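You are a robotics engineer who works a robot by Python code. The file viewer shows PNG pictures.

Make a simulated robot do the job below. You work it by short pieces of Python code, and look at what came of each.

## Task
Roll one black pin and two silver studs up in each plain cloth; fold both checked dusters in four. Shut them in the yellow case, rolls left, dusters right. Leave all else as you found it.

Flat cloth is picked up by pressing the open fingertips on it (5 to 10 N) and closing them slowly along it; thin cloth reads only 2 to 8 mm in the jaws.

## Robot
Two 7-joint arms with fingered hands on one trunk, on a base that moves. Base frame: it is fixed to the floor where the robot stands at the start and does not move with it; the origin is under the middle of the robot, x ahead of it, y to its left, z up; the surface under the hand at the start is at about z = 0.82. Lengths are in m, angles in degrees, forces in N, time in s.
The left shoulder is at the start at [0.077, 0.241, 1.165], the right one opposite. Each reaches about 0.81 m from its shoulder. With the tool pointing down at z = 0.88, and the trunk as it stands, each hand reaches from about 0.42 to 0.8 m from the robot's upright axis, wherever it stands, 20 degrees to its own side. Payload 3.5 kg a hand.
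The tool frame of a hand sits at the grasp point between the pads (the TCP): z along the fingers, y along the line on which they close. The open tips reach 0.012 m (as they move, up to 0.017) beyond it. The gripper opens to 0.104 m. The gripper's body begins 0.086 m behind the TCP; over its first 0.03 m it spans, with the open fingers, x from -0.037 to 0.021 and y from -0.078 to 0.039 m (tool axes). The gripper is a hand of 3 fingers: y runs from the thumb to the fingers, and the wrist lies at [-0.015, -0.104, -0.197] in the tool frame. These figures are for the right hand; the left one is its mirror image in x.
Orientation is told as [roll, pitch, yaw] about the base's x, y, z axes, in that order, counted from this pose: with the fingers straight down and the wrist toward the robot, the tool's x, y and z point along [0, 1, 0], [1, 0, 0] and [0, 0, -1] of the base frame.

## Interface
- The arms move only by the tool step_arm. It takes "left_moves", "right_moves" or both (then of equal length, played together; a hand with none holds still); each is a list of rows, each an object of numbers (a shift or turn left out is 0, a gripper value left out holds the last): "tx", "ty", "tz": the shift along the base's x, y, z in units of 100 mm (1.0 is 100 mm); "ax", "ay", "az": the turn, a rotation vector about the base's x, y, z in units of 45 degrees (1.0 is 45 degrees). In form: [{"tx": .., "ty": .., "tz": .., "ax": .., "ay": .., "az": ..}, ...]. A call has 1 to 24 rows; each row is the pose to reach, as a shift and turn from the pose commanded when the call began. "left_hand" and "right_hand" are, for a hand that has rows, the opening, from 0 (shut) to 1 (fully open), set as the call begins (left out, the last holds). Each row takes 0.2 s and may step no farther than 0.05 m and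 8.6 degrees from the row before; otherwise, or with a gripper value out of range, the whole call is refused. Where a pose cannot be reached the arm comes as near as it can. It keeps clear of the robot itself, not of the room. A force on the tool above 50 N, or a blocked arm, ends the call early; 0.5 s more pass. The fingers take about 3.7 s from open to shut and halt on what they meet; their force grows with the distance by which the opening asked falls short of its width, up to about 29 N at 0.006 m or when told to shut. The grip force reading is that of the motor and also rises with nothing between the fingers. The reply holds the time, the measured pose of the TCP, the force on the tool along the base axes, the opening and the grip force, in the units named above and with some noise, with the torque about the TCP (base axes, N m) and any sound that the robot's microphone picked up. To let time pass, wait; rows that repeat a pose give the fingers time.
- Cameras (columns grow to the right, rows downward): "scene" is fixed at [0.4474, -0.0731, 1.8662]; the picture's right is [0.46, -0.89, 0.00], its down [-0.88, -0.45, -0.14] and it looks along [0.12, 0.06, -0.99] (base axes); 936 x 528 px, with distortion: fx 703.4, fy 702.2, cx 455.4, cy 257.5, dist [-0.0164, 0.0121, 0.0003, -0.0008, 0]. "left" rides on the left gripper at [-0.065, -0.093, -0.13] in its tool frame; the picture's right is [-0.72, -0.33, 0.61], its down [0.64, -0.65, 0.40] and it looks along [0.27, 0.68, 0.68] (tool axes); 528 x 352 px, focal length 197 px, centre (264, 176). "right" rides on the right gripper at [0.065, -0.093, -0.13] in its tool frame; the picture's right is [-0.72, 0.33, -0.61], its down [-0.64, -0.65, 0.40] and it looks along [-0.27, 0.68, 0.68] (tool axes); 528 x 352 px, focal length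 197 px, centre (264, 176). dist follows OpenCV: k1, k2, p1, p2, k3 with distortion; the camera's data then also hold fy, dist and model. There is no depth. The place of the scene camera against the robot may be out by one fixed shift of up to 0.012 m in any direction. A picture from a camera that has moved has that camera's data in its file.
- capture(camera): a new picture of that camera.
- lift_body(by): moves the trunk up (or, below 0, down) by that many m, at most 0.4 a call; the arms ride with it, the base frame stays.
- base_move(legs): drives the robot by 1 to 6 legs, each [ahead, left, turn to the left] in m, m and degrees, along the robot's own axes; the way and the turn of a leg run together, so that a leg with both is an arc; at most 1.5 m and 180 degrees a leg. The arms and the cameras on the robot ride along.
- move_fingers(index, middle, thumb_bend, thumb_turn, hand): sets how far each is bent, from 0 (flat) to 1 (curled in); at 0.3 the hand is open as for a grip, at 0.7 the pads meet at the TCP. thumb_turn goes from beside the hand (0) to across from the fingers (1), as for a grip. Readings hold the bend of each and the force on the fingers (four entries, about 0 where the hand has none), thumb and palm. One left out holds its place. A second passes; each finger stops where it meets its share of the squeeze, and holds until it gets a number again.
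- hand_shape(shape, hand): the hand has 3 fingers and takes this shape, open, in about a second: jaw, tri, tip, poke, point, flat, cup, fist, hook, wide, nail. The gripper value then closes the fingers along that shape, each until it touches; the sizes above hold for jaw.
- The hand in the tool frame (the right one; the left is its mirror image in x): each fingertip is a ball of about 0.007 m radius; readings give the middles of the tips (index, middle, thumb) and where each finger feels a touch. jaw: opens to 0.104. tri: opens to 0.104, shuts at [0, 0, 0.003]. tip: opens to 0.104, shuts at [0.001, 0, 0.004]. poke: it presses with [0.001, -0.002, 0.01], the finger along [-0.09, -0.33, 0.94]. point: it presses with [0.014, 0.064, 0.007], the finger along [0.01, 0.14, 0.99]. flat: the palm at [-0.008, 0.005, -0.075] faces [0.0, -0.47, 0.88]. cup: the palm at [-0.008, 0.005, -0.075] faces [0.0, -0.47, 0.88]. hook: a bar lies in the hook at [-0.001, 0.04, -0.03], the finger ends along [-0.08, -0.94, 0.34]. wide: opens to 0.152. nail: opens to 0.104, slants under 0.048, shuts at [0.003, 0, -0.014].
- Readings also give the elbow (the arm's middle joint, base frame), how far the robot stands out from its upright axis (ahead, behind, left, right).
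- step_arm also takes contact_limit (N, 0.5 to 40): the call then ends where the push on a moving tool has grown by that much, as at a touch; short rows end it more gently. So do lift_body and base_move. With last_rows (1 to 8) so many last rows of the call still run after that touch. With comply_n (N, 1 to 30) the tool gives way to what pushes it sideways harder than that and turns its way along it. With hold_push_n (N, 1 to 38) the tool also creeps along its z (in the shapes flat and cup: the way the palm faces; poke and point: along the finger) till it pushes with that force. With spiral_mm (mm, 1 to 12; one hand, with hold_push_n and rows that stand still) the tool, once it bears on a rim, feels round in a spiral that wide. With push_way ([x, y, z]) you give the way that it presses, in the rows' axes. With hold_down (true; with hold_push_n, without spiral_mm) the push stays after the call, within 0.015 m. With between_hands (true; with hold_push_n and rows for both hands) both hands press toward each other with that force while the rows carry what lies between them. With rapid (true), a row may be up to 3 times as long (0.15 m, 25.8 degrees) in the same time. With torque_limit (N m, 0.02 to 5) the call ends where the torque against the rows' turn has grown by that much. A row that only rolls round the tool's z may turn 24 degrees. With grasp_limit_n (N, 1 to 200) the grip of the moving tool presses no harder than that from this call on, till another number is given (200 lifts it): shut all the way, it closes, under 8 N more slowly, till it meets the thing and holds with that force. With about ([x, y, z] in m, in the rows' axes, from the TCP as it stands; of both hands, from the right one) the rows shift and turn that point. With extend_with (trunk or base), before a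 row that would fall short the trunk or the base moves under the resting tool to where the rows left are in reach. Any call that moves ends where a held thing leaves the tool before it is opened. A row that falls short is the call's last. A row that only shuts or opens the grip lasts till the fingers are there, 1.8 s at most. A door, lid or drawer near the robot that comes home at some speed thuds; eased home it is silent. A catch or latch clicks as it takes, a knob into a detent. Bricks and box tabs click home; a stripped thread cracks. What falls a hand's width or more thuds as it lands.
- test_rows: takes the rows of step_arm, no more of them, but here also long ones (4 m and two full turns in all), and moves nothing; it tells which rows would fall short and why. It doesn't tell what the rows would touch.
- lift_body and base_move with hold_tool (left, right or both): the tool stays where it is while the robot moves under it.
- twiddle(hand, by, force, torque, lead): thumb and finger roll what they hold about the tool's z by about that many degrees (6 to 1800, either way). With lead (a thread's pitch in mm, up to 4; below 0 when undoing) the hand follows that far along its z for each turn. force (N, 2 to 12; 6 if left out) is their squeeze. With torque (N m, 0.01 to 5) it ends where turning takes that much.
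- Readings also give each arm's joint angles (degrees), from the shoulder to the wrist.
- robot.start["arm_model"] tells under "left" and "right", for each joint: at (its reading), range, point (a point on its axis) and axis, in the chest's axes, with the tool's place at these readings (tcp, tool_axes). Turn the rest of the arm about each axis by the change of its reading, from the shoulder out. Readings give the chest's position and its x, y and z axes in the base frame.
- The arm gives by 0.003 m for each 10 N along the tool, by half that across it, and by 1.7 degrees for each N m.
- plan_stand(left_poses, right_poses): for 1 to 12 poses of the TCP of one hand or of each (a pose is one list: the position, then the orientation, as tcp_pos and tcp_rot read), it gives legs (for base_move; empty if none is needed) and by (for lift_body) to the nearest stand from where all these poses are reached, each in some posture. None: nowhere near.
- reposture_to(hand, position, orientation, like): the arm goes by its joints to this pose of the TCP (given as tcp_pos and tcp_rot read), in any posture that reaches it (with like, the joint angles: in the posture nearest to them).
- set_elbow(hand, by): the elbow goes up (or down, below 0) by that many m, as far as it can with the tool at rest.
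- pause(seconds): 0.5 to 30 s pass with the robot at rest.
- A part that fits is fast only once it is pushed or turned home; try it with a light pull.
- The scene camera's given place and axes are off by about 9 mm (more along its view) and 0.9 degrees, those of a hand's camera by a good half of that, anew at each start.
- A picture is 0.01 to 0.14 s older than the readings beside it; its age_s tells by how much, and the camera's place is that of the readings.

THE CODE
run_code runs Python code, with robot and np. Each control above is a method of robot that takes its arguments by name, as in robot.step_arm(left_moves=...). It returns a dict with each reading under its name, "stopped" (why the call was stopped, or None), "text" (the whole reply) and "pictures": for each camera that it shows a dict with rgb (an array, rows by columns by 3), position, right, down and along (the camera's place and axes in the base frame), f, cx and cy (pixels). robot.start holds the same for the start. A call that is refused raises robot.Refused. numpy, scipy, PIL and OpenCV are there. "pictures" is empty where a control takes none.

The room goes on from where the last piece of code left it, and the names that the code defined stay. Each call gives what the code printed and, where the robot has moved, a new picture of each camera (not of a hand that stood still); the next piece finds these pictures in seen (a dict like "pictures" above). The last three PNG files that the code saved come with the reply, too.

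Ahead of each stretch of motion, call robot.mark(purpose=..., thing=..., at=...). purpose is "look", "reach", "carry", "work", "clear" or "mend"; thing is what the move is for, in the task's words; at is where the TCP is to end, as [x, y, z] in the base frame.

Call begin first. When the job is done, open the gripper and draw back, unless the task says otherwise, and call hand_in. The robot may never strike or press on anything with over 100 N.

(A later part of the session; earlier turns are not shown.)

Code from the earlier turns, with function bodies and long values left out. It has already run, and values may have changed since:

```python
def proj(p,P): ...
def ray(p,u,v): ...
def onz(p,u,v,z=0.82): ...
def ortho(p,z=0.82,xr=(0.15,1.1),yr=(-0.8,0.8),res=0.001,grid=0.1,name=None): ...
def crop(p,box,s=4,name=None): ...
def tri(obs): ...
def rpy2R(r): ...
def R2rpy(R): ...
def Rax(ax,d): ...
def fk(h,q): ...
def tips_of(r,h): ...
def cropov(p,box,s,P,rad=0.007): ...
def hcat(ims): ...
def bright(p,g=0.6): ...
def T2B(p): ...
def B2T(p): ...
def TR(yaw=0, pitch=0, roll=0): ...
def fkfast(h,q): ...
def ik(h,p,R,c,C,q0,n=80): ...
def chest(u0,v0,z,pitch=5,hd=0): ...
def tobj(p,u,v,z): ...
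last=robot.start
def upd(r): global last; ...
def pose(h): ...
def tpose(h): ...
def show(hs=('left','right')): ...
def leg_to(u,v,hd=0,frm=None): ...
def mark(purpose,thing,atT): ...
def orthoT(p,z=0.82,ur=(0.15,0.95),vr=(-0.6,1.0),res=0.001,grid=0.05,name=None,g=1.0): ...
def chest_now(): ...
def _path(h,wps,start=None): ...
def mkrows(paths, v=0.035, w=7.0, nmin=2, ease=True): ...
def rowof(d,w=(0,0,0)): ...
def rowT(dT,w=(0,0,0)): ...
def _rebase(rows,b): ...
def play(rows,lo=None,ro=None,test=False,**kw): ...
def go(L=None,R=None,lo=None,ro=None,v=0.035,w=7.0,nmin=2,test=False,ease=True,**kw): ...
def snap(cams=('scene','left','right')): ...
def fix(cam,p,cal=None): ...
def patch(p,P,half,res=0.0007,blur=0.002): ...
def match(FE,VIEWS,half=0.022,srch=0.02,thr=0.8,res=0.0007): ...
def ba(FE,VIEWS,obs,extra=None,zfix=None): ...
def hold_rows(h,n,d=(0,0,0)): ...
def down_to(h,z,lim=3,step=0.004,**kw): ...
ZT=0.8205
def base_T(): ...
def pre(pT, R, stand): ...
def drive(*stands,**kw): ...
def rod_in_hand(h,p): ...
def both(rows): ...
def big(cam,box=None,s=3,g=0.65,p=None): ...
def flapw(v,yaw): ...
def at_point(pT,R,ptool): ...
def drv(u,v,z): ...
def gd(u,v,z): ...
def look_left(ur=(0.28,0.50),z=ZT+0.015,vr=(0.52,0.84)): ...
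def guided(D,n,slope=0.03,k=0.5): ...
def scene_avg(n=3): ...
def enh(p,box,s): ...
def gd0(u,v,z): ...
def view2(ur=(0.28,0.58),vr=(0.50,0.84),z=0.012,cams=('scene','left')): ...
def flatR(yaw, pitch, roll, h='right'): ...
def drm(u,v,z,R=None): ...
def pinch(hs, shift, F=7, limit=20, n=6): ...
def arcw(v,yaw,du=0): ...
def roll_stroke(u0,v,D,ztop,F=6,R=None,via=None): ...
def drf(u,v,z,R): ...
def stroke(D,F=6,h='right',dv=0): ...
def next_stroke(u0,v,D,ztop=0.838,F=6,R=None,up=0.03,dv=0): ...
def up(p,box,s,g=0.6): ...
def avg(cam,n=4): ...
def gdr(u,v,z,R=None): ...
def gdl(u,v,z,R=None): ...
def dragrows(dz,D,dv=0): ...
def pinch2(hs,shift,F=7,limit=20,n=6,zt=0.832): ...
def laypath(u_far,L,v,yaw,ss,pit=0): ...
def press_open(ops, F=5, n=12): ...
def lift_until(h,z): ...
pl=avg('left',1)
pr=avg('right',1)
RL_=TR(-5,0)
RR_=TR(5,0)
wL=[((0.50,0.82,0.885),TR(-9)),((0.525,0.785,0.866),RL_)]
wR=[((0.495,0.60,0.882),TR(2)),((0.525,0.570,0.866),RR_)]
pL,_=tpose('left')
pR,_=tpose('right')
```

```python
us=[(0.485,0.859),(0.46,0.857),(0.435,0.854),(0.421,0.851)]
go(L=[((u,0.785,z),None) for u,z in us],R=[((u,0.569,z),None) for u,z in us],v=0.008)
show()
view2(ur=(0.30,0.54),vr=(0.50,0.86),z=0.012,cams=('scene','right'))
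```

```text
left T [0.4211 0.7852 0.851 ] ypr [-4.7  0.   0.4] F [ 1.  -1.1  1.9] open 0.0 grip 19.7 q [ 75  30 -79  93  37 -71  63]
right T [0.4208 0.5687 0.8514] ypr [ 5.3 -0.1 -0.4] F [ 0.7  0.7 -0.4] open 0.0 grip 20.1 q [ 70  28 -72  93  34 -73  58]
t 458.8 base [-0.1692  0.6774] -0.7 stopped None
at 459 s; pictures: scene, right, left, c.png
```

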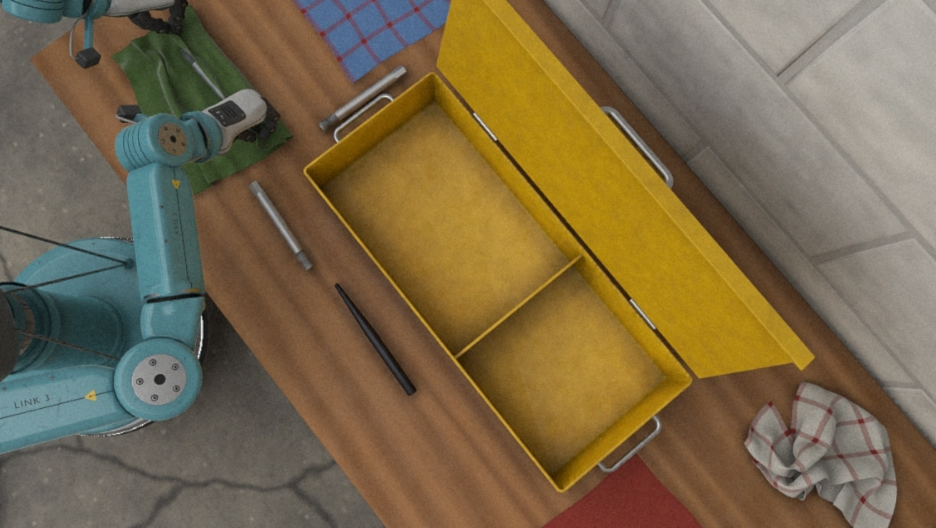

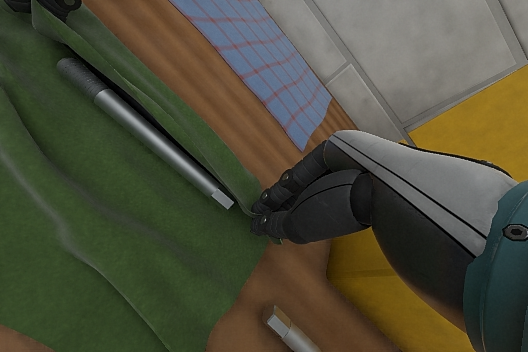

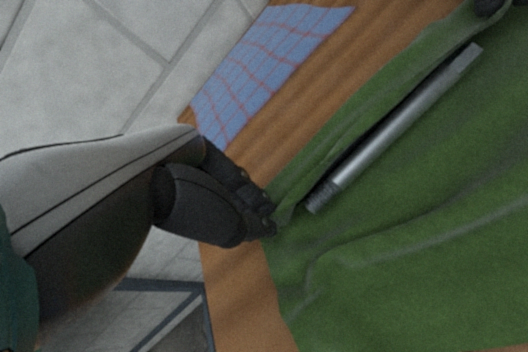

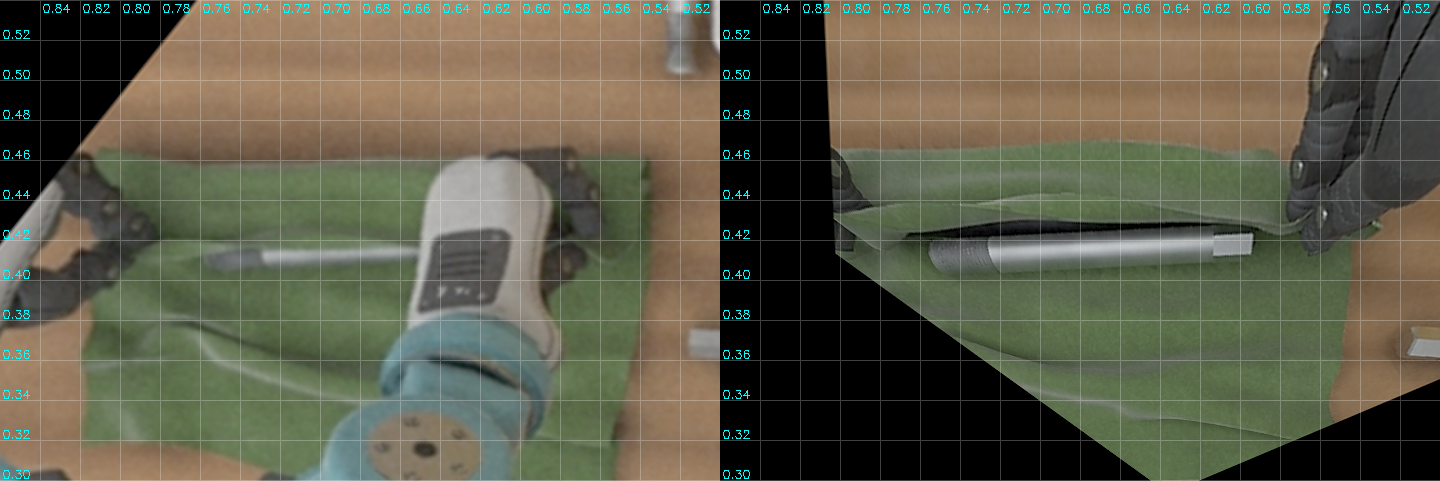

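```python
us=[(0.411,0.848),(0.404,0.845)]
go(L=[((u,0.786,z),None) for u,z in us],R=[((u,0.567,z),None) for u,z in us],v=0.005); show()
mark('clear','green cloth',(0.35,0.567,0.875))
rows=[rowT((0,0,0)),rowT((-0.002,0,0)),rowT((-0.007,0,0)),rowT((-0.014,0,0)),rowT((-0.022,0,0.001)),rowT((-0.031,0,0.003)),rowT((-0.041,0,0.010)),rowT((-0.050,0,0.024)),rowT((-0.056,0,0.034))]
play(both(rows),lo=0.034,ro=0.034); show()
view2(ur=(0.26,0.50),vr=(0.50,0.86),z=0.006,cams=('left','right'))
```

```text
left T [0.4038 0.7856 0.8454] ypr [-4.7  0.   0.4] F [ 0.6 -1.2  0.9] open 0.0 grip 20.2 q [ 74  31 -80  98  35 -73  65]
right T [0.4038 0.5674 0.8445] ypr [ 5.3 -0.1 -0.4] F [ 0.7  1.7 -0.1] open 0.0 grip 20.3 q [ 69  30 -73  97  32 -74  60]
t 460.4 base [-0.1692  0.6774] -0.7 stopped None
left T [0.3473 0.7866 0.8786] ypr [-4.7  0.   0.4] F [0.3 0.1 0.6] open 0.0348 grip 0.1 q [ 74  36 -79 114  35 -82  72]
right T [0.3478 0.5667 0.8786] ypr [ 5.3 -0.1 -0.4] F [ 0.2  0.4 -0.7] open 0.0349 grip 0.0 q [ 69  35 -72 114  33 -85  66]
t 463.3 base [-0.1692  0.6774] -0.7 stopped None
at 463 s; pictures: scene, right, left, c.png
```

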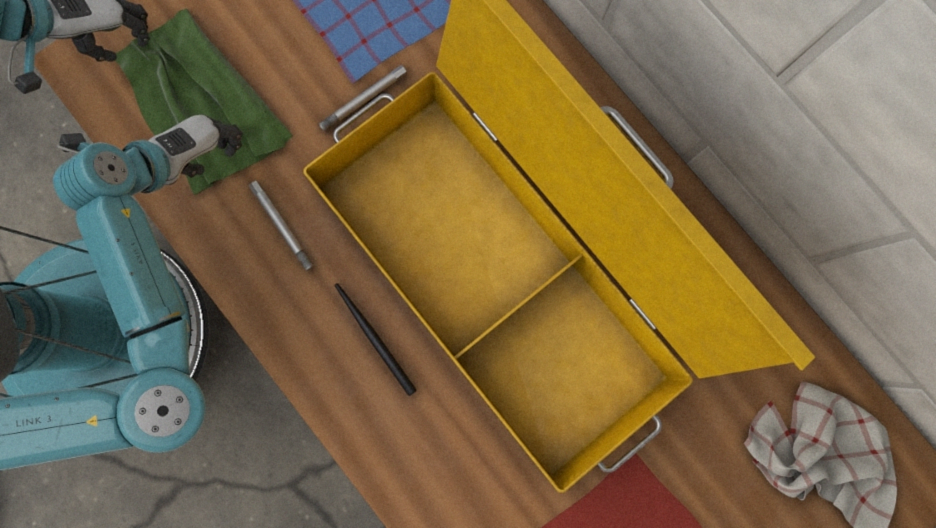

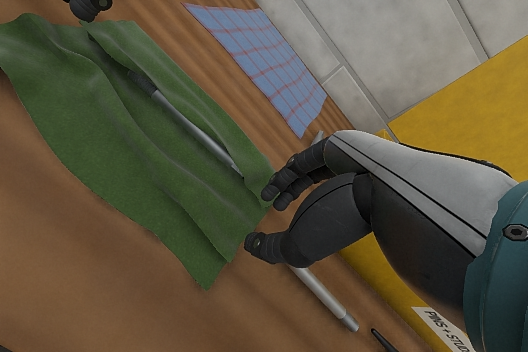

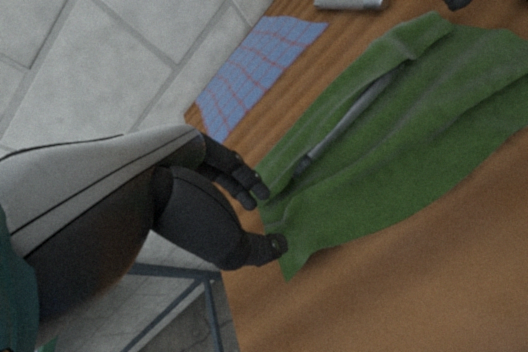

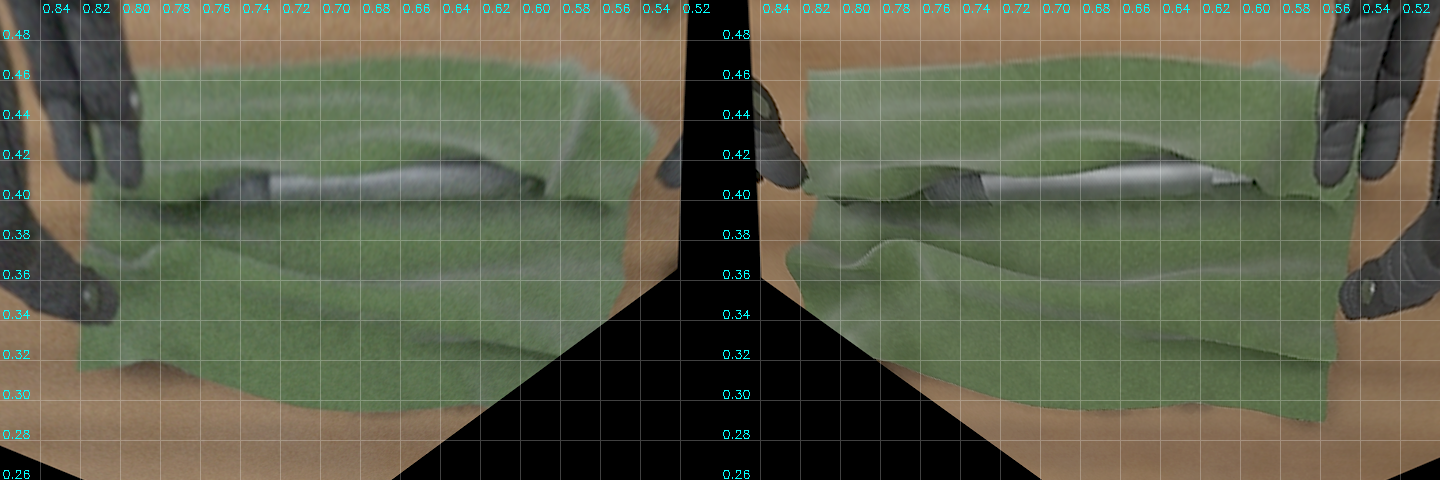

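```python
mark('reach','green cloth',(0.317,0.585,0.833))
go(L=[((0.345,0.794,0.852),RL_)],R=[((0.318,0.585,0.852),RR_)],lo=0.030,ro=0.023,v=0.012); show()
pl=avg('left',2); pr=avg('right',2)
hcat([up(pl,(190,130,400,330),4),up(pr,(130,130,340,330),4)]).save('a.png')
view2(ur=(0.26,0.44),vr=(0.52,0.86),z=0.003,cams=('left','right'))
```

```text
left T [0.3455 0.7934 0.8525] ypr [-5.2 -0.1 -0.2] F [-0.6 -0.7  1.4] open 0.0298 grip 0.0 q [ 71  38 -80 113  32 -78  72]
right T [0.3176 0.5856 0.8517] ypr [4.8 0.3 0. ] F [-0.1 -0.1 -0.2] open 0.0219 grip 0.0 q [ 65  33 -74 117  27 -87  71]
t 465.0 base [-0.1692  0.6774] -0.7 stopped None
at 465 s; pictures: scene, right, left, a.png, c.png
```

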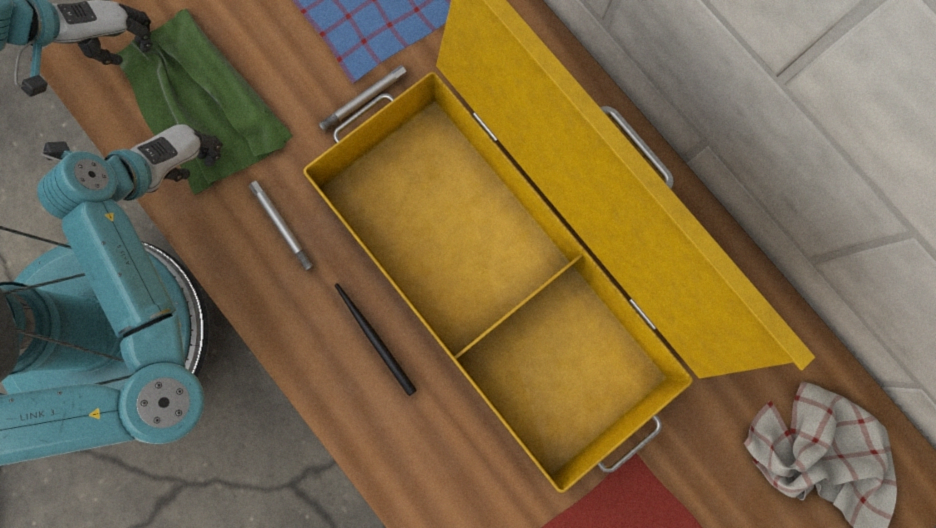

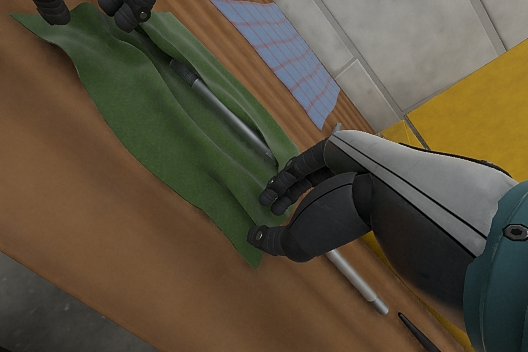

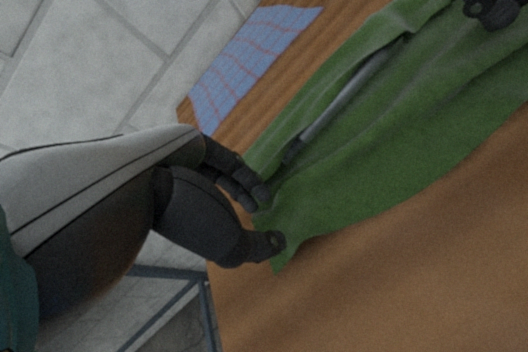

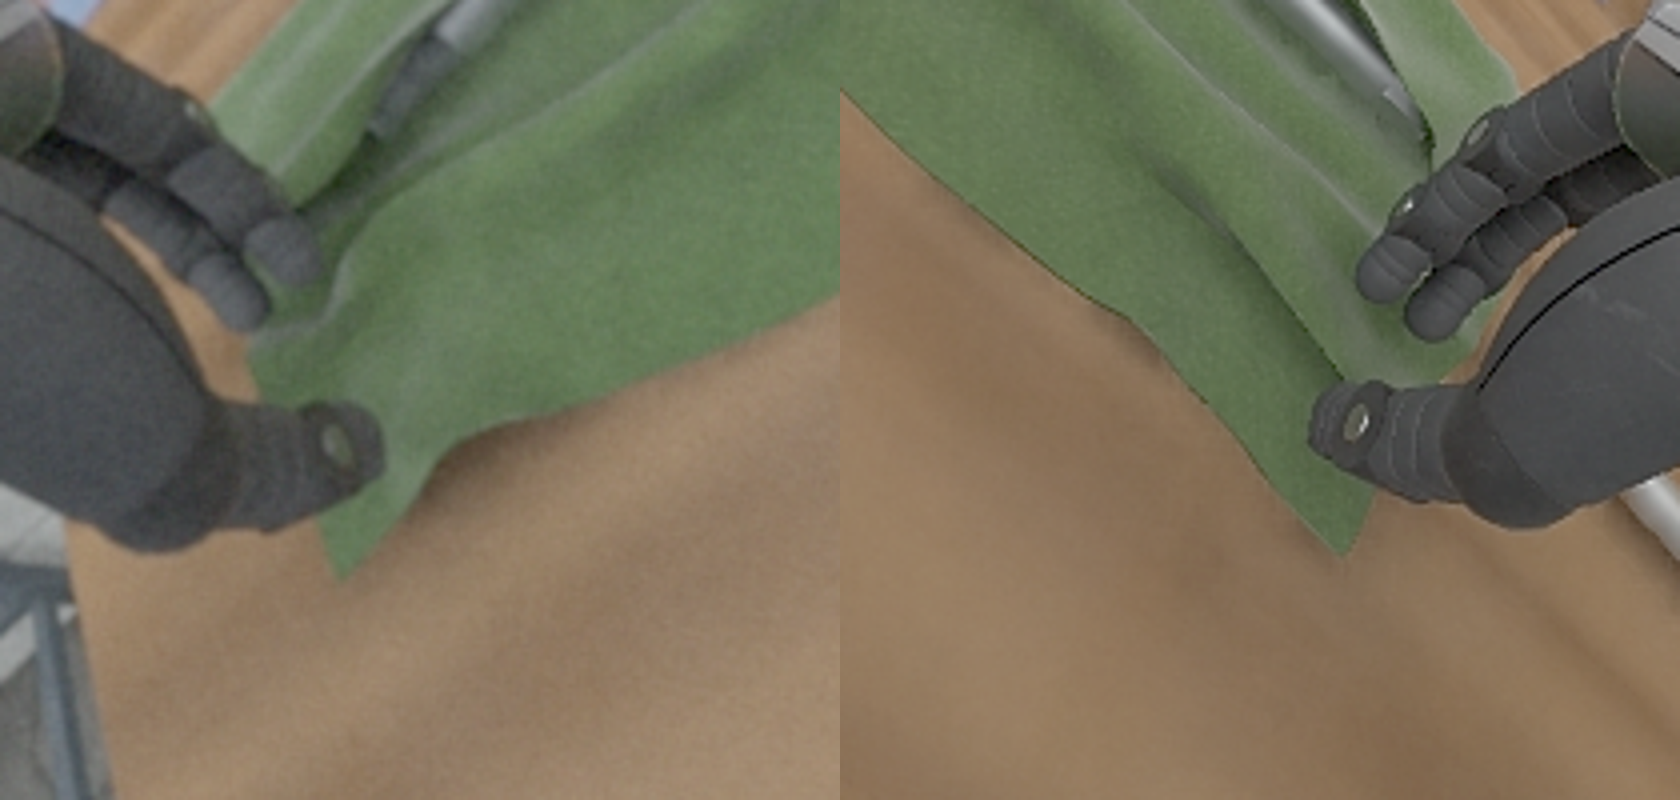

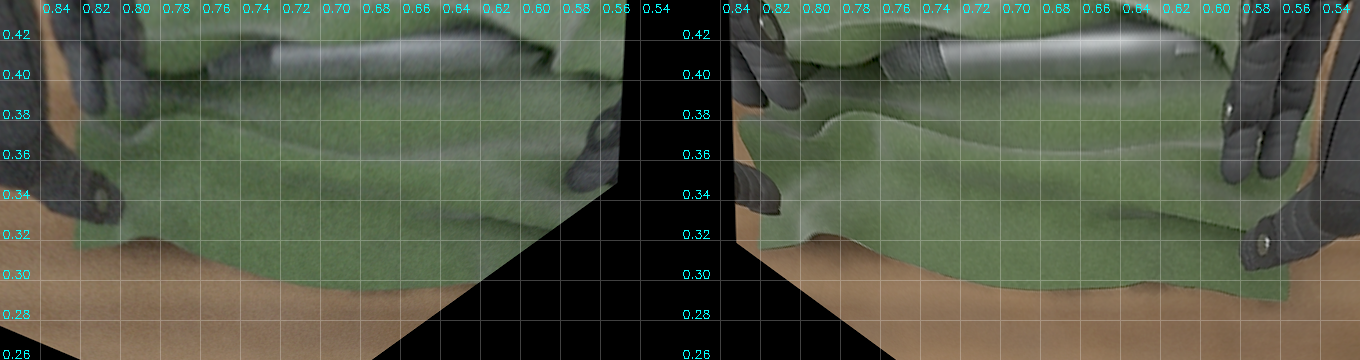

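```python
go(L=[((0.3435,0.794,0.839),RL_)],R=[((0.318,0.585,0.839),RR_)],v=0.006)
pinch2(('left','right'),{'left':(0.008,0,0),'right':(0.007,0,0)},F=7.5)
mark('work','green cloth',(0.54,0.577,0.845))
pL,_=tpose('left'); pR,_=tpose('right')
go(L=[(pL+(-0.012,-0.001,0.022),None),(pL+(-0.010,-0.002,0.06),None)],R=[(pR+(-0.008,-0.002,0.022),None),(pR+(0.002,-0.004,0.06),None)],v=0.01)
show()
```

```text
left T [0.3436 0.7934 0.8323] ypr [-4.9 -0.2 -0.1] F [-0.9  0.7  7.1] open 0.0307 grip 0.0 q [ 69  37 -81 112  29 -77  72]
right T [0.3184 0.5853 0.8324] ypr [4.9 0.  0.1] F [ 0.  -0.1  6.8] open 0.023 grip 0.0 q [ 62  33 -75 115  25 -84  71]
t 467.9 base [-0.1692  0.6774] -0.7 stopped None
left T [0.3513 0.7932 0.8331] ypr [-5.   0.  -0.2] F [-1.5 -1.3  7.1] open 0.0 grip 20.0 q [ 69  37 -80 110  30 -76  71]
right T [0.3251 0.5861 0.8337] ypr [ 4.9 -0.2  0.2] F [-1.3  1.9  8.7] open 0.0 grip 20.1 q [ 63  32 -75 114  25 -83  71]
t 470.0 base [-0.1693  0.6775] -0.7 stopped None
left T [0.3419 0.7914 0.8896] ypr [-4.9  0.1 -0.1] F [-0.5 -2.5  1.1] open 0.0 grip 20.1 q [ 74  38 -76 116  36 -84  70]
right T [0.3273 0.5811 0.889 ] ypr [4.8 0.1 0.1] F [ 1.3  2.3 -1.9] open 0.0 grip 19.9 q [ 67  33 -70 118  32 -90  68]
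t 472.2 base [-0.1692  0.6774] -0.7 stopped None
at 473 s; pictures: scene, right, left
```

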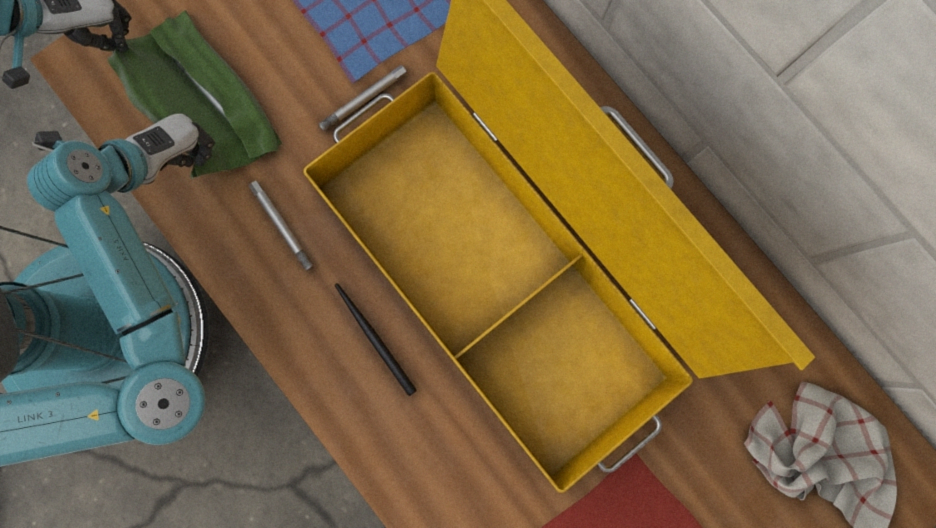

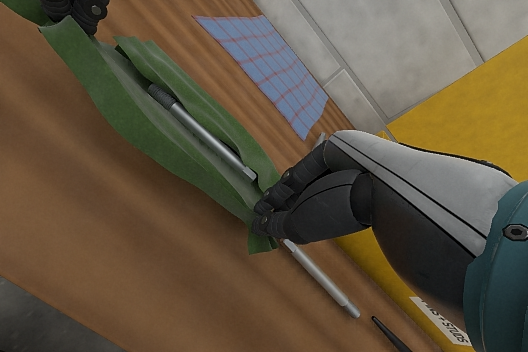

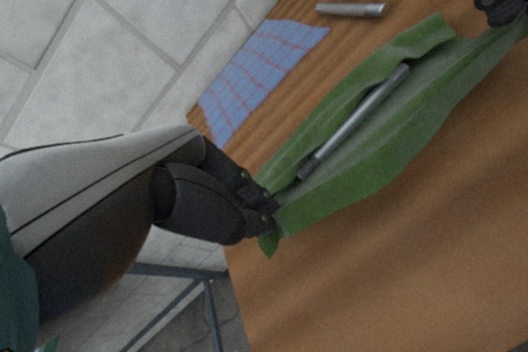

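```python
wL=[((0.375,0.790,0.912),None),((0.42,0.790,0.918),None),((0.465,0.790,0.892),None),((0.488,0.791,0.860),None)]
wR=[((0.36,0.582,0.908),None),((0.405,0.581,0.914),None),((0.45,0.580,0.889),None),((0.473,0.579,0.858),None)]
go(L=wL,R=wR,v=0.013); show()
view2(ur=(0.32,0.56),vr=(0.50,0.86),z=0.012,cams=('scene','left'))
```

```text
left T [0.4867 0.79   0.8602] ypr [-5.   0.2 -0.2] F [-1.5 -3.7  1.5] open 0.0 grip 19.7 q [ 78  23 -76  73  42 -64  50]
right T [0.4724 0.5803 0.8588] ypr [ 5.  -0.1  0.1] F [-0.1  3.9 -0.2] open 0.0 grip 20.1 q [ 72  20 -69  77  36 -69  50]
t 480.3 base [-0.1692  0.6774] -0.7 stopped None
at 482 s; pictures: scene, right, left, c.png
```

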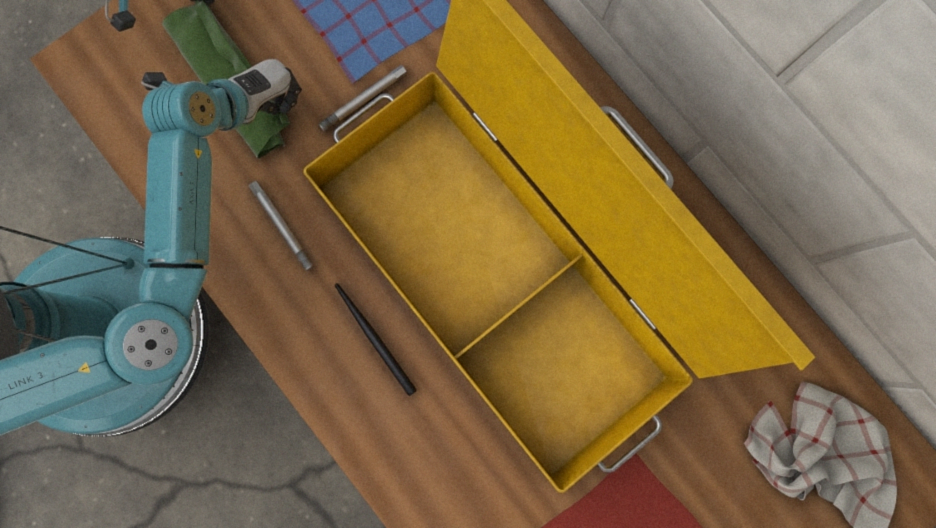

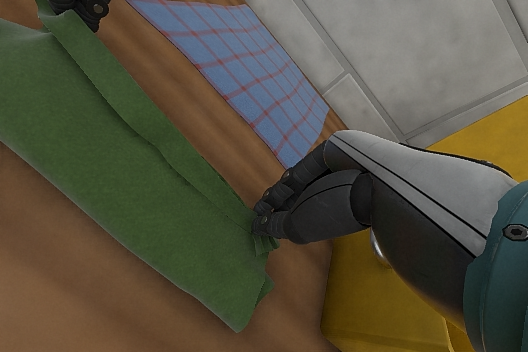

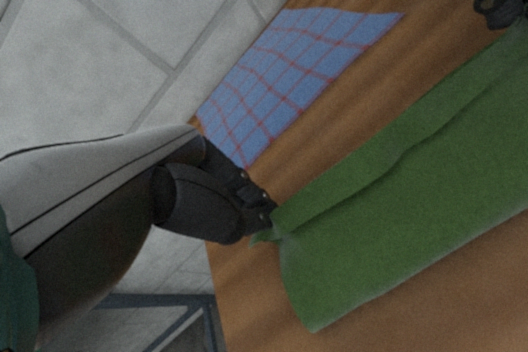

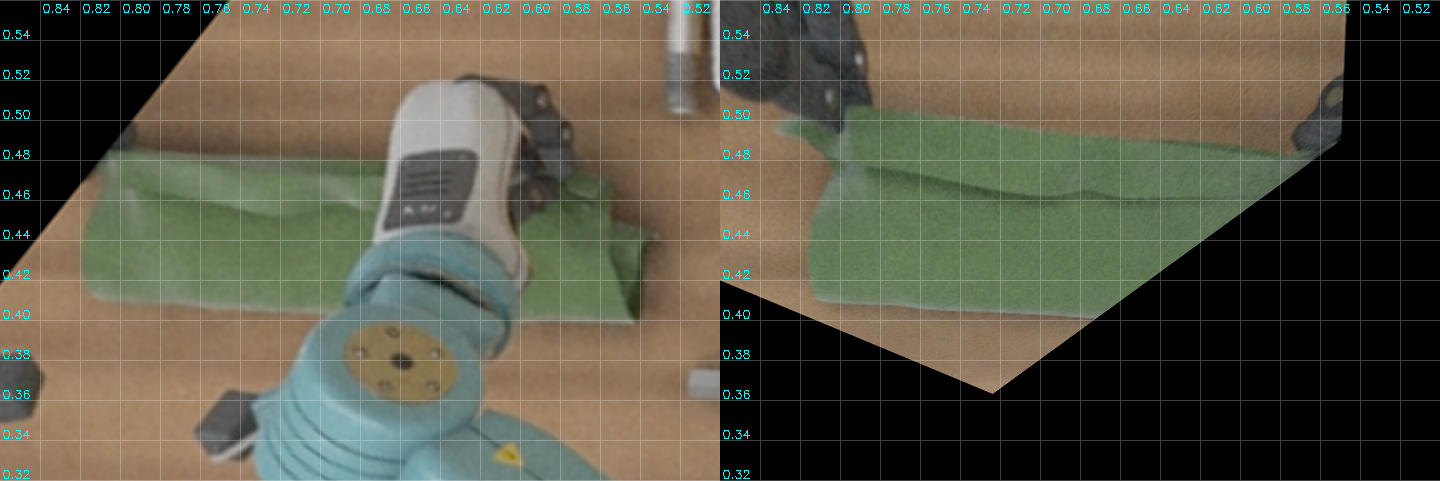

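```python
go(L=[((0.505,0.788,0.850),None),((0.519,0.788,0.842),None)],R=[((0.495,0.582,0.849),None),((0.511,0.582,0.842),None)],v=0.006); show()
mark('clear','green cloth',(0.54,0.582,0.88))
rows=[rowT((0,0,-0.002)),rowT((0.002,0,-0.004)),rowT((0.008,0,-0.005)),rowT((0.015,0,-0.005)),rowT((0.023,0,-0.005)),rowT((0.031,0,-0.005)),rowT((0.038,0,-0.004)),rowT((0.043,0,0.002)),rowT((0.040,0,0.018)),rowT((0.030,0,0.036)),rowT((0.020,0,0.046))]
play(both(rows),lo=0.02,ro=0.02); show()
view2(ur=(0.36,0.60),vr=(0.50,0.86),z=0.008,cams=('left','right'))
```

```text
left T [0.5192 0.7889 0.8425] ypr [-4.9  0.2 -0.1] F [-1.2 -2.7  1.7] open 0.0 grip 20.3 q [ 78  16 -76  58  44 -58  44]
right T [0.5113 0.5803 0.8415] ypr [ 4.9 -0.1 -0. ] F [-1.1  2.6 -0.2] open 0.0 grip 20.5 q [ 74  13 -68  60  37 -61  43]
t 484.9 base [-0.1692  0.6774] -0.7 stopped None
left T [0.5395 0.7897 0.888 ] ypr [-4.9  0.1 -0. ] F [ 0.  -0.5  1.9] open 0.0199 grip 0.0 q [ 83  14 -72  53  48 -60  38]
right T [0.5318 0.5801 0.887 ] ypr [ 4.9 -0.2 -0.1] F [-0.1 -0.  -0.5] open 0.0217 grip 0.1 q [ 80  12 -68  55  42 -63  39]
t 487.5 base [-0.1692  0.6774] -0.7 stopped None
at 488 s; pictures: scene, right, left, c.png
```

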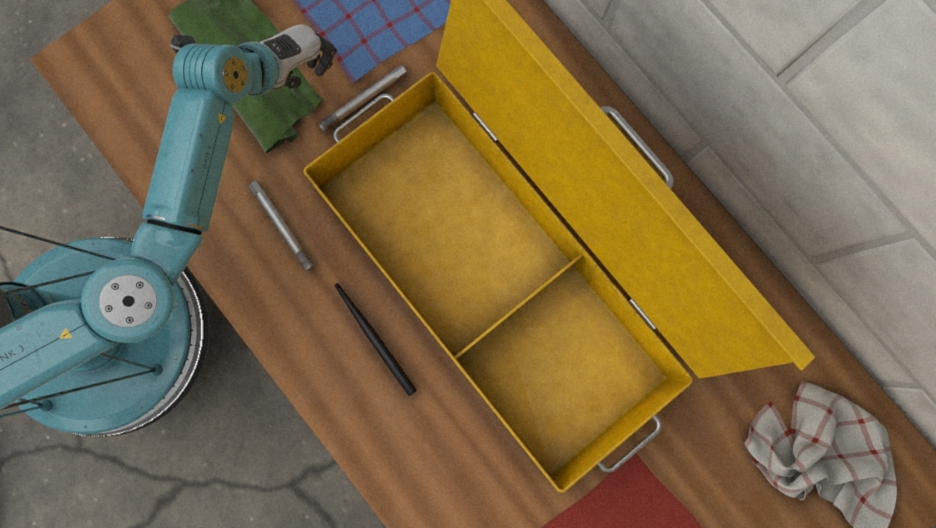

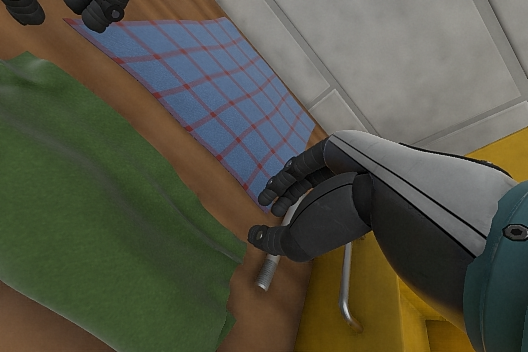

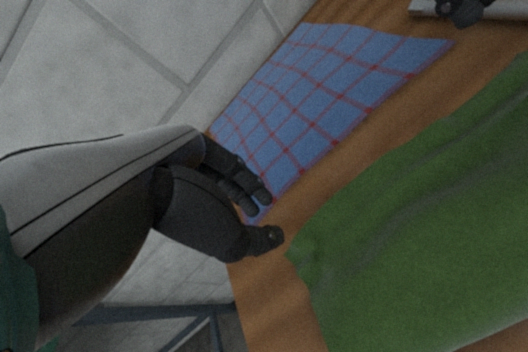

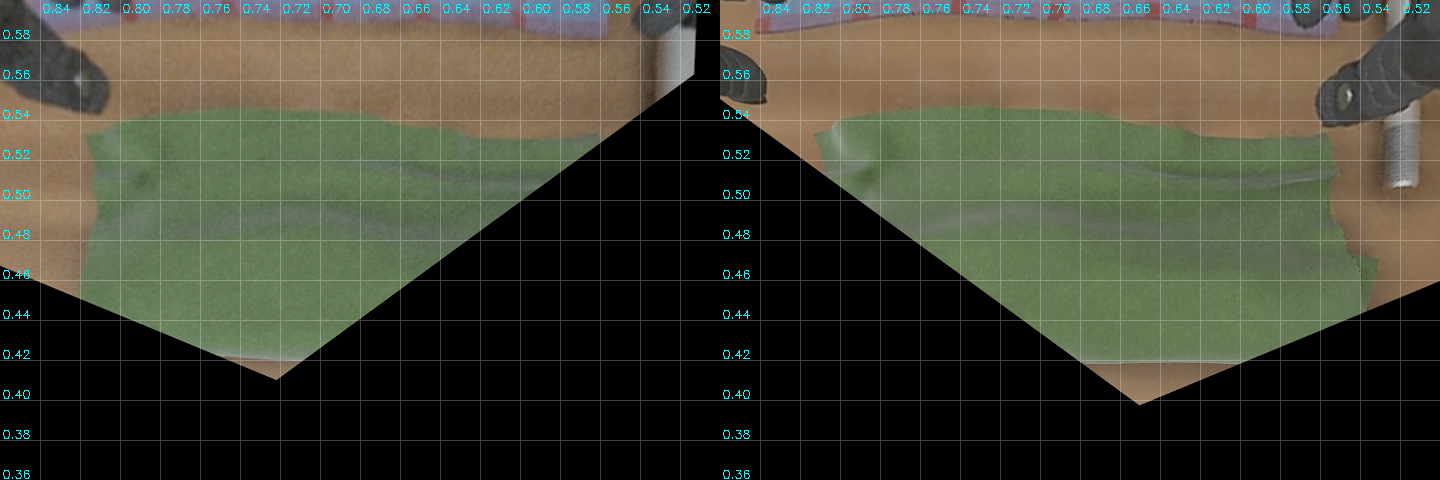

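```python
mark('reach','green cloth roll',(0.447,0.628,0.815))
upd(robot.hand_shape(shape='nail',hand='left')); upd(robot.hand_shape(shape='nail',hand='right'))
RNl=TR(-1,0,-22); RNr=TR(-1,0,22)
wL=[((0.48,0.745,0.885),TR(-3,0,-14)),((0.448,0.722,0.862),RNl)]
wR=[((0.475,0.61,0.885),TR(2,0,14)),((0.447,0.630,0.862),RNr)]
t=go(L=wL,R=wR,test=True)
if 'every row is in reach' in t:
    go(L=wL,R=wR,lo=0.058,ro=0.058,v=0.014,w=4,grasp_limit_n=29); show()
    for h in ('left','right'): print(last[h+'_fingertips'],B2T(tips_of(last,h)))
    pl=avg('left',2); pr=avg('right',2); ps=avg('scene',2)
    hcat([orthoT(fix(c,p),z=ZT+0.008,ur=(0.38,0.58),vr=(0.52,0.84),res=0.0006,grid=0.02,g=0.6) for c,p in (('scene',ps),('left',pl),('right',pr))]).save('a.png')
```

```text
5 rows: every row is in reach
left fingertips at the last pose, as now bent (base frame): [[0.752, 0.456, 0.859], [0.708, 0.506, 0.902], [0.647, 0.505, 0.86]]
right fingertips at the last pose, as now bent (base frame): [[0.715, 0.374, 0.859], [0.649, 0.376, 0.899], [0.61, 0.422, 0.86]]
left T [0.4482 0.7214 0.8618] ypr [ -1.    0.  -21.8] F [ 0.4 -0.4  2.3] open 0.0582 grip 0.1 q [ 69  25 -68  85  41 -57  66]
right T [0.4469 0.6303 0.8623] ypr [-0.8 -0.1 21.9] F [ 0.5 -0.2  0.6] open 0.0581 grip 0.1 q [ 64  23 -62  86  37 -61  64]
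t 492.3 base [-0.1692  0.6774] -0.7 stopped None
[[0.0, 0.0361, -0.0059], [0.0089, -0.0042, -0.0477], [0.0001, -0.0379, -0.0068]] [[0.4844 0.723  0.8673]
 [0.4445 0.7475 0.9028]
 [0.4104 0.7247 0.8681]]
[[-0.0002, 0.0363, -0.007], [-0.0086, -0.0042, -0.0473], [0.0002, -0.0364, -0.0069]] [[0.4831 0.627  0.8688]
 [0.4422 0.6047 0.903 ]
 [0.4104 0.6284 0.8687]]
at 492 s; pictures: scene, right, left, a.png
```

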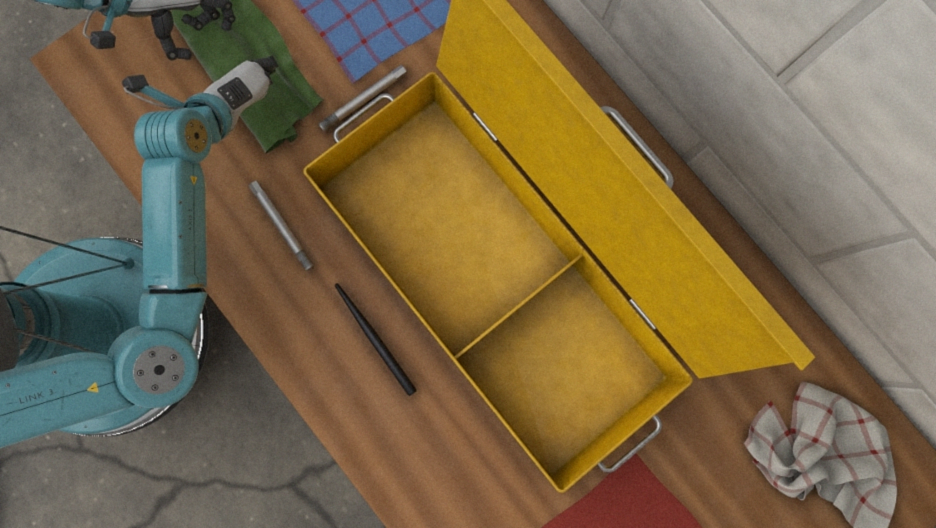

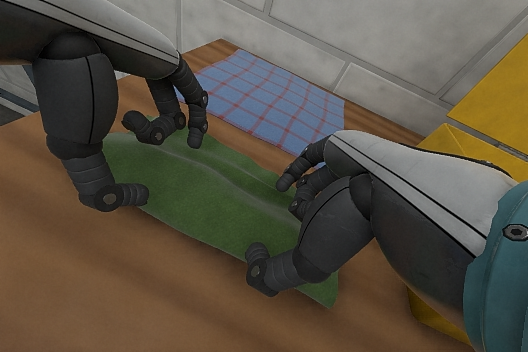

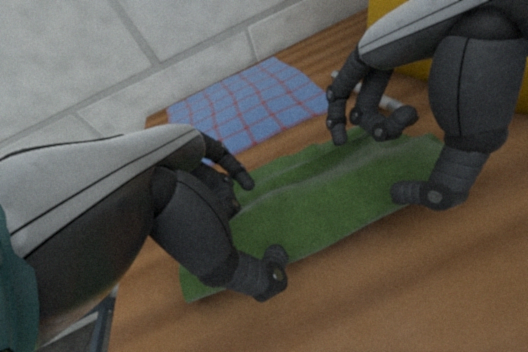

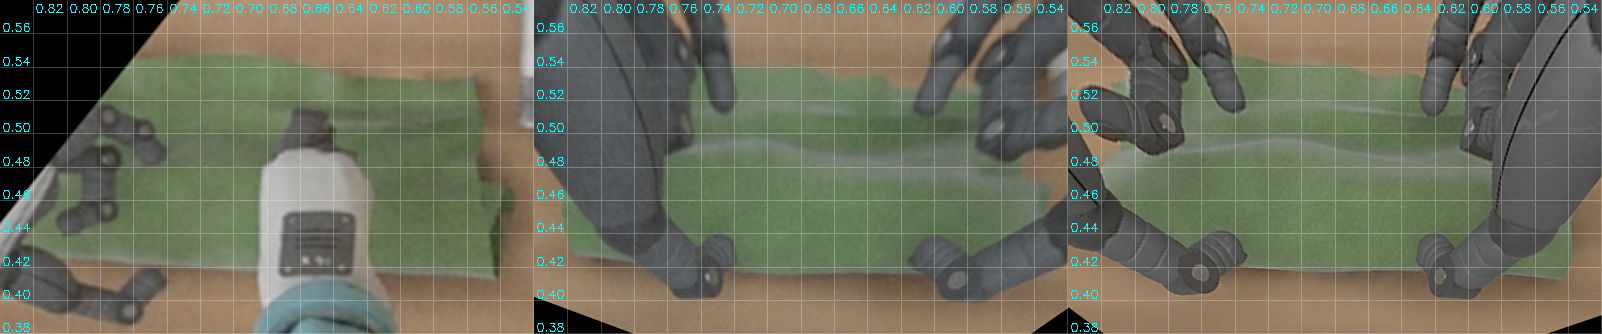

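```python
go(L=[((0.4495,0.722,0.8265),RNl)],R=[((0.4465,0.630,0.8265),RNr)],lo=0.062,ro=0.060,v=0.009)
for h in ('left','right'): print(B2T(tips_of(last,h))[[0,2]].round(4).tolist())
play({'left':[rowT((-0.002*f,0,-0.0075*f)) for f in (0.3,0.7,1,1)],'right':[rowT((-0.001*f,0,-0.0075*f)) for f in (0.3,0.7,1,1)]},lo=0.049,ro=0.049); show()
for h in ('left','right'): print(B2T(tips_of(last,h))[[0,2]].round(4).tolist())
play(both([rowT((0,0,-d)) for d in (0.002,0.004,0.005,0.005,0.005,0.005,0.005)]),hold_push_n=7); show()
for h in ('left','right'): print(B2T(tips_of(last,h))[[0,2]].round(4).tolist(),last[h+'_finger forces'])
```

```text
[[0.487, 0.7231, 0.8295], [0.4105, 0.7244, 0.8313]]
[[0.4844, 0.6278, 0.8302], [0.409, 0.6281, 0.8316]]
left T [0.448  0.722  0.8216] ypr [ -1.1  -0.2 -21.8] F [0.5 0.3 6.3] open 0.0519 grip 16.2 q [ 66  24 -71  81  39 -51  66]
right T [0.446  0.6304 0.8216] ypr [-1.  -0.3 22.2] F [1.9 0.7 5.6] open 0.053 grip 22.2 q [ 61  22 -63  82  34 -55  64]
t 495.2 base [-0.1692  0.6775] -0.7 stopped None
[[0.4789, 0.7246, 0.8326], [0.4166, 0.726, 0.8328]]
[[0.4763, 0.6263, 0.8326], [0.4122, 0.628, 0.8326]]
left T [0.4485 0.7221 0.8203] ypr [ -1.3  -0.4 -21.7] F [-0.  -1.4  7.8] open 0.0498 grip 4.1 q [ 66  24 -71  80  38 -51  66]
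right T [0.4462 0.6303 0.8201] ypr [-0.8 -0.4 22.2] F [-0.4  2.8  7.7] open 0.0504 grip 8.2 q [ 61  22 -63  81  34 -55  64]
t 497.5 base [-0.1692  0.6774] -0.7 stopped None
[[0.4791, 0.7246, 0.8335], [0.4155, 0.7266, 0.8325]] [0.1, 0.0, 0.0, 0.0, 0.1, 0.0]
[[0.4758, 0.6258, 0.8332], [0.4131, 0.628, 0.8312]] [0.0, 0.0, 0.0, 0.0, 2.6, 0.0]
at 498 s; pictures: scene, right, left
```

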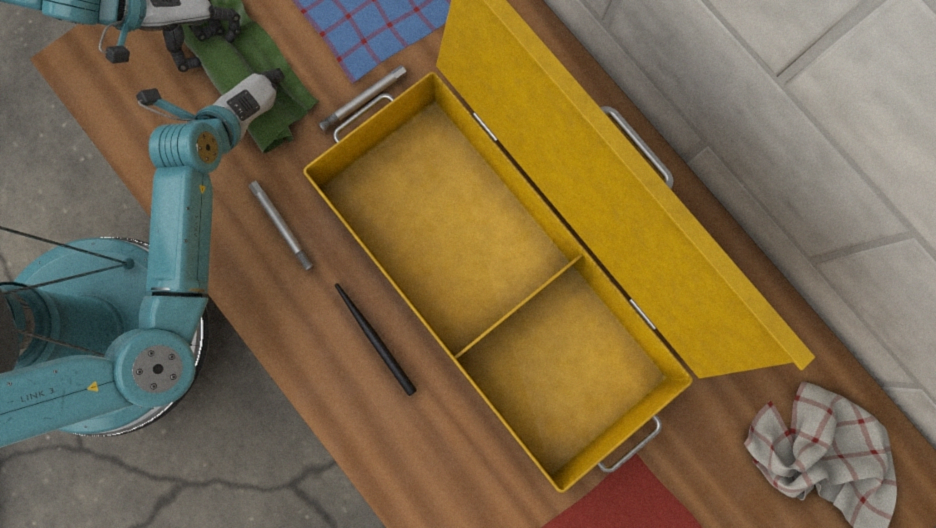

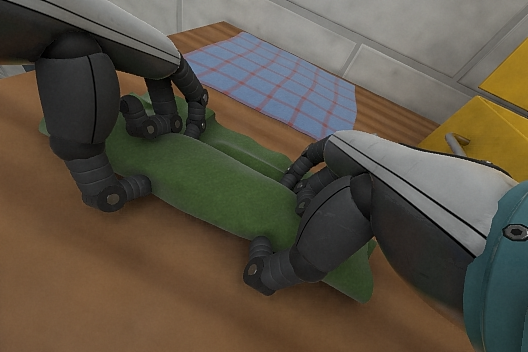

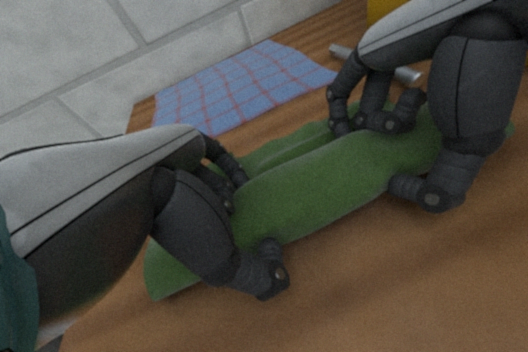

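```python
mark('mend','green cloth roll',(0.446,0.63,0.832))
play(both([rowT((0,0,d)) for d in (0.002,0.005,0.012,0.022,0.031,0.035)]),lo=0.060,ro=0.060)
upd(robot.hand_shape(shape='tip',hand='left')); upd(robot.hand_shape(shape='tip',hand='right'))
go(L=[((0.447,0.727,0.850),RNl)],R=[((0.4445,0.625,0.850),RNr)],lo=0.056,ro=0.056,v=0.002,nmin=6)
show()
for h in ('left','right'): print(last[h+'_fingertips'],B2T(tips_of(last,h)).round(4).tolist())
pl=avg('left',2); pr=avg('right',2); ps=avg('scene',2)
hcat([orthoT(fix(c,p),z=ZT+0.008,ur=(0.38,0.58),vr=(0.52,0.84),res=0.0006,grid=0.02,g=0.6) for c,p in (('scene',ps),('left',pl),('right',pr))]).save('a.png')
```

```text
left T [0.4468 0.7266 0.8504] ypr [ -1.    0.1 -22.1] F [ 0.2 -0.5  1.2] open 0.0556 grip 0.0 q [ 68  26 -69  85  41 -55  65]
right T [0.4447 0.6256 0.8502] ypr [-1.   0.  22.2] F [-0.1 -0.   0.4] open 0.0555 grip 0.1 q [ 63  24 -62  86  36 -60  64]
t 504.2 base [-0.1692  0.6774] -0.7 stopped None
[[0.0008, 0.0346, 0.0042], [0.0084, -0.0038, -0.0476], [0.0003, -0.0362, 0.0036]] [[0.4814, 0.7251, 0.8461], [0.4436, 0.7523, 0.8913], [0.4106, 0.7261, 0.847]]
[[0.0009, 0.0358, 0.0041], [-0.0094, -0.0038, -0.0464], [-0.0002, -0.0353, 0.0029]] [[0.4806, 0.6274, 0.8467], [0.4405, 0.5995, 0.8896], [0.4095, 0.6272, 0.8474]]
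at 504 s; pictures: scene, right, left, a.png
```

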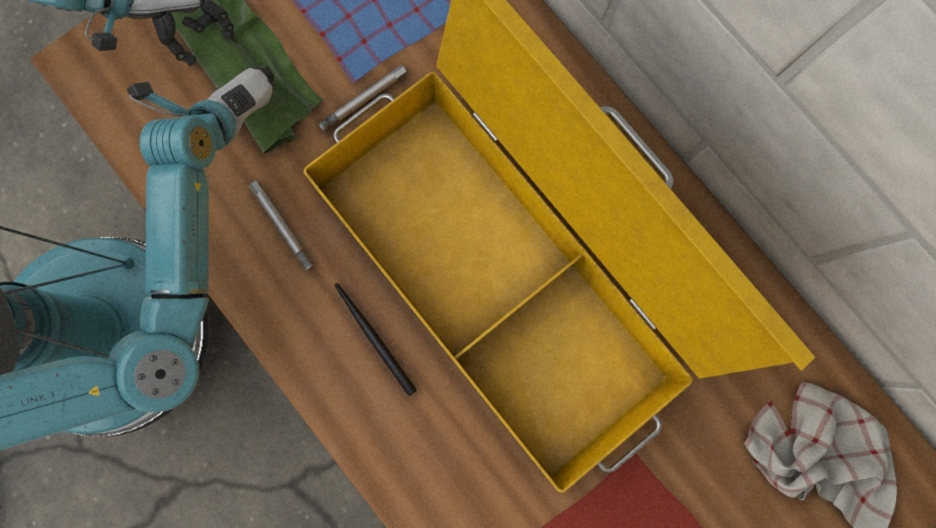

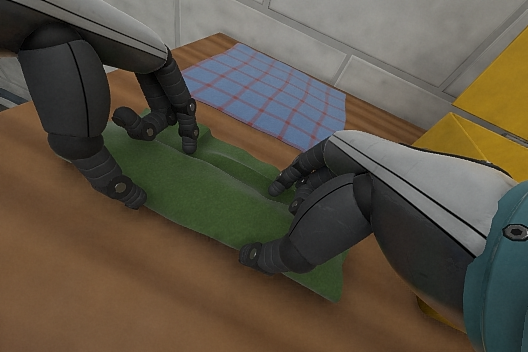

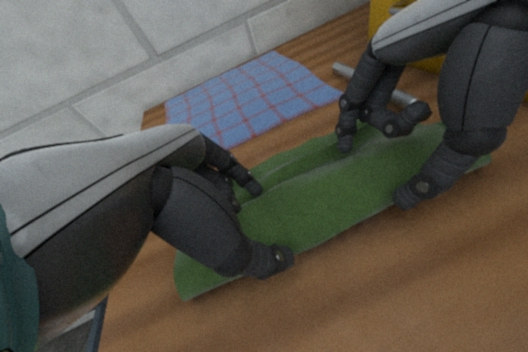

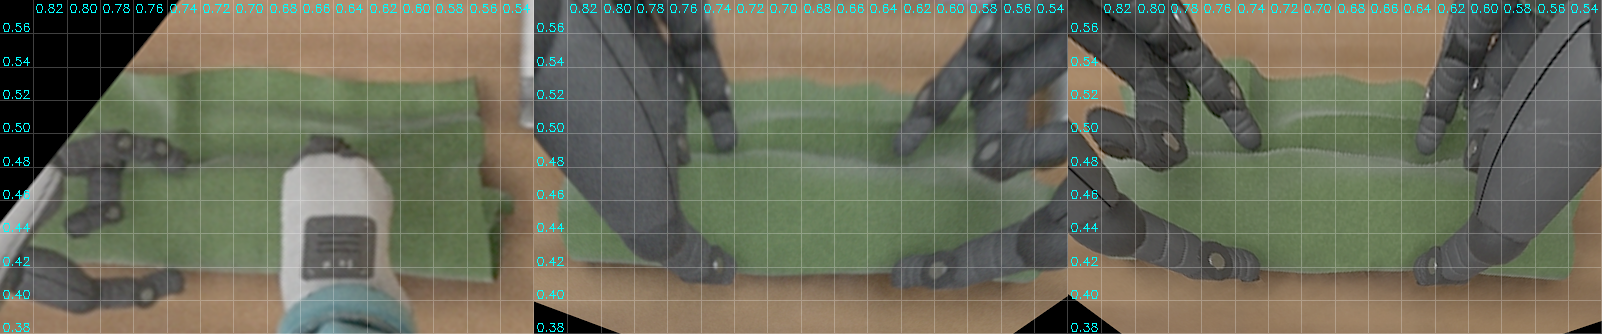

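```python
go(L=[((0.4455,0.727,0.8355),RNl)],R=[((0.443,0.625,0.8355),RNr)],lo=0.060,ro=0.060,v=0.006,nmin=3)
play(both([rowT((0,0,-d)) for d in (0.002,0.004,0.005,0.005,0.005,0.005)]),hold_push_n=8); show()
def tipsT():
    for h in ('left','right'): print(h,B2T(tips_of(last,h))[[0,2]].round(4).tolist(),last[h+'_finger forces'])
tipsT()
for k in range(3):
    r=play(both([rowT((0,0,0))]*4),lo=0,ro=0,hold_push_n=8,grasp_limit_n=16)
    if not r['stopped'] and min(last['left_grip_force'],last['right_grip_force'])>13: break
show(); tipsT()
```

```text
left T [0.4466 0.7268 0.8324] ypr [ -1.2  -0.2 -21.8] F [0.5 0.8 8.5] open 0.0594 grip 0.1 q [ 66  25 -69  83  39 -53  65]
right T [0.4433 0.6257 0.8321] ypr [-1.  0. 22.] F [ 1.6 -2.   9.1] open 0.061 grip 0.1 q [ 61  23 -62  84  35 -57  63]
t 506.8 base [-0.1692  0.6774] -0.7 stopped None
left [[0.4848, 0.7255, 0.8291], [0.4087, 0.7265, 0.8301]] [0.0, 0.0, 0.0, 0.0, 5.7, 0.1]
right [[0.4798, 0.6262, 0.8283], [0.4055, 0.6276, 0.8289]] [0.0, 0.0, 0.0, 0.0, 6.5, 0.0]
left T [0.4459 0.7267 0.8323] ypr [ -1.1  -0.4 -21.9] F [-1.   1.4  8.4] open 0.0484 grip 16.0 q [ 66  25 -69  83  39 -53  65]
right T [0.4433 0.6269 0.8317] ypr [-1.   0.1 22.1] F [ 0.8 -1.   7.6] open 0.0479 grip 16.0 q [ 61  23 -62  84  35 -57  63]
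t 510.2 base [-0.1692  0.6774] -0.7 stopped None
left [[0.4783, 0.7233, 0.8297], [0.4147, 0.7249, 0.8301]] [0.0, 0.0, 0.0, 0.1, 4.1, 0.1]
right [[0.4727, 0.6289, 0.8287], [0.4117, 0.6299, 0.8297]] [0.7, 0.0, 0.1, 0.0, 4.8, 0.0]
at 510 s; pictures: scene, right, left
```

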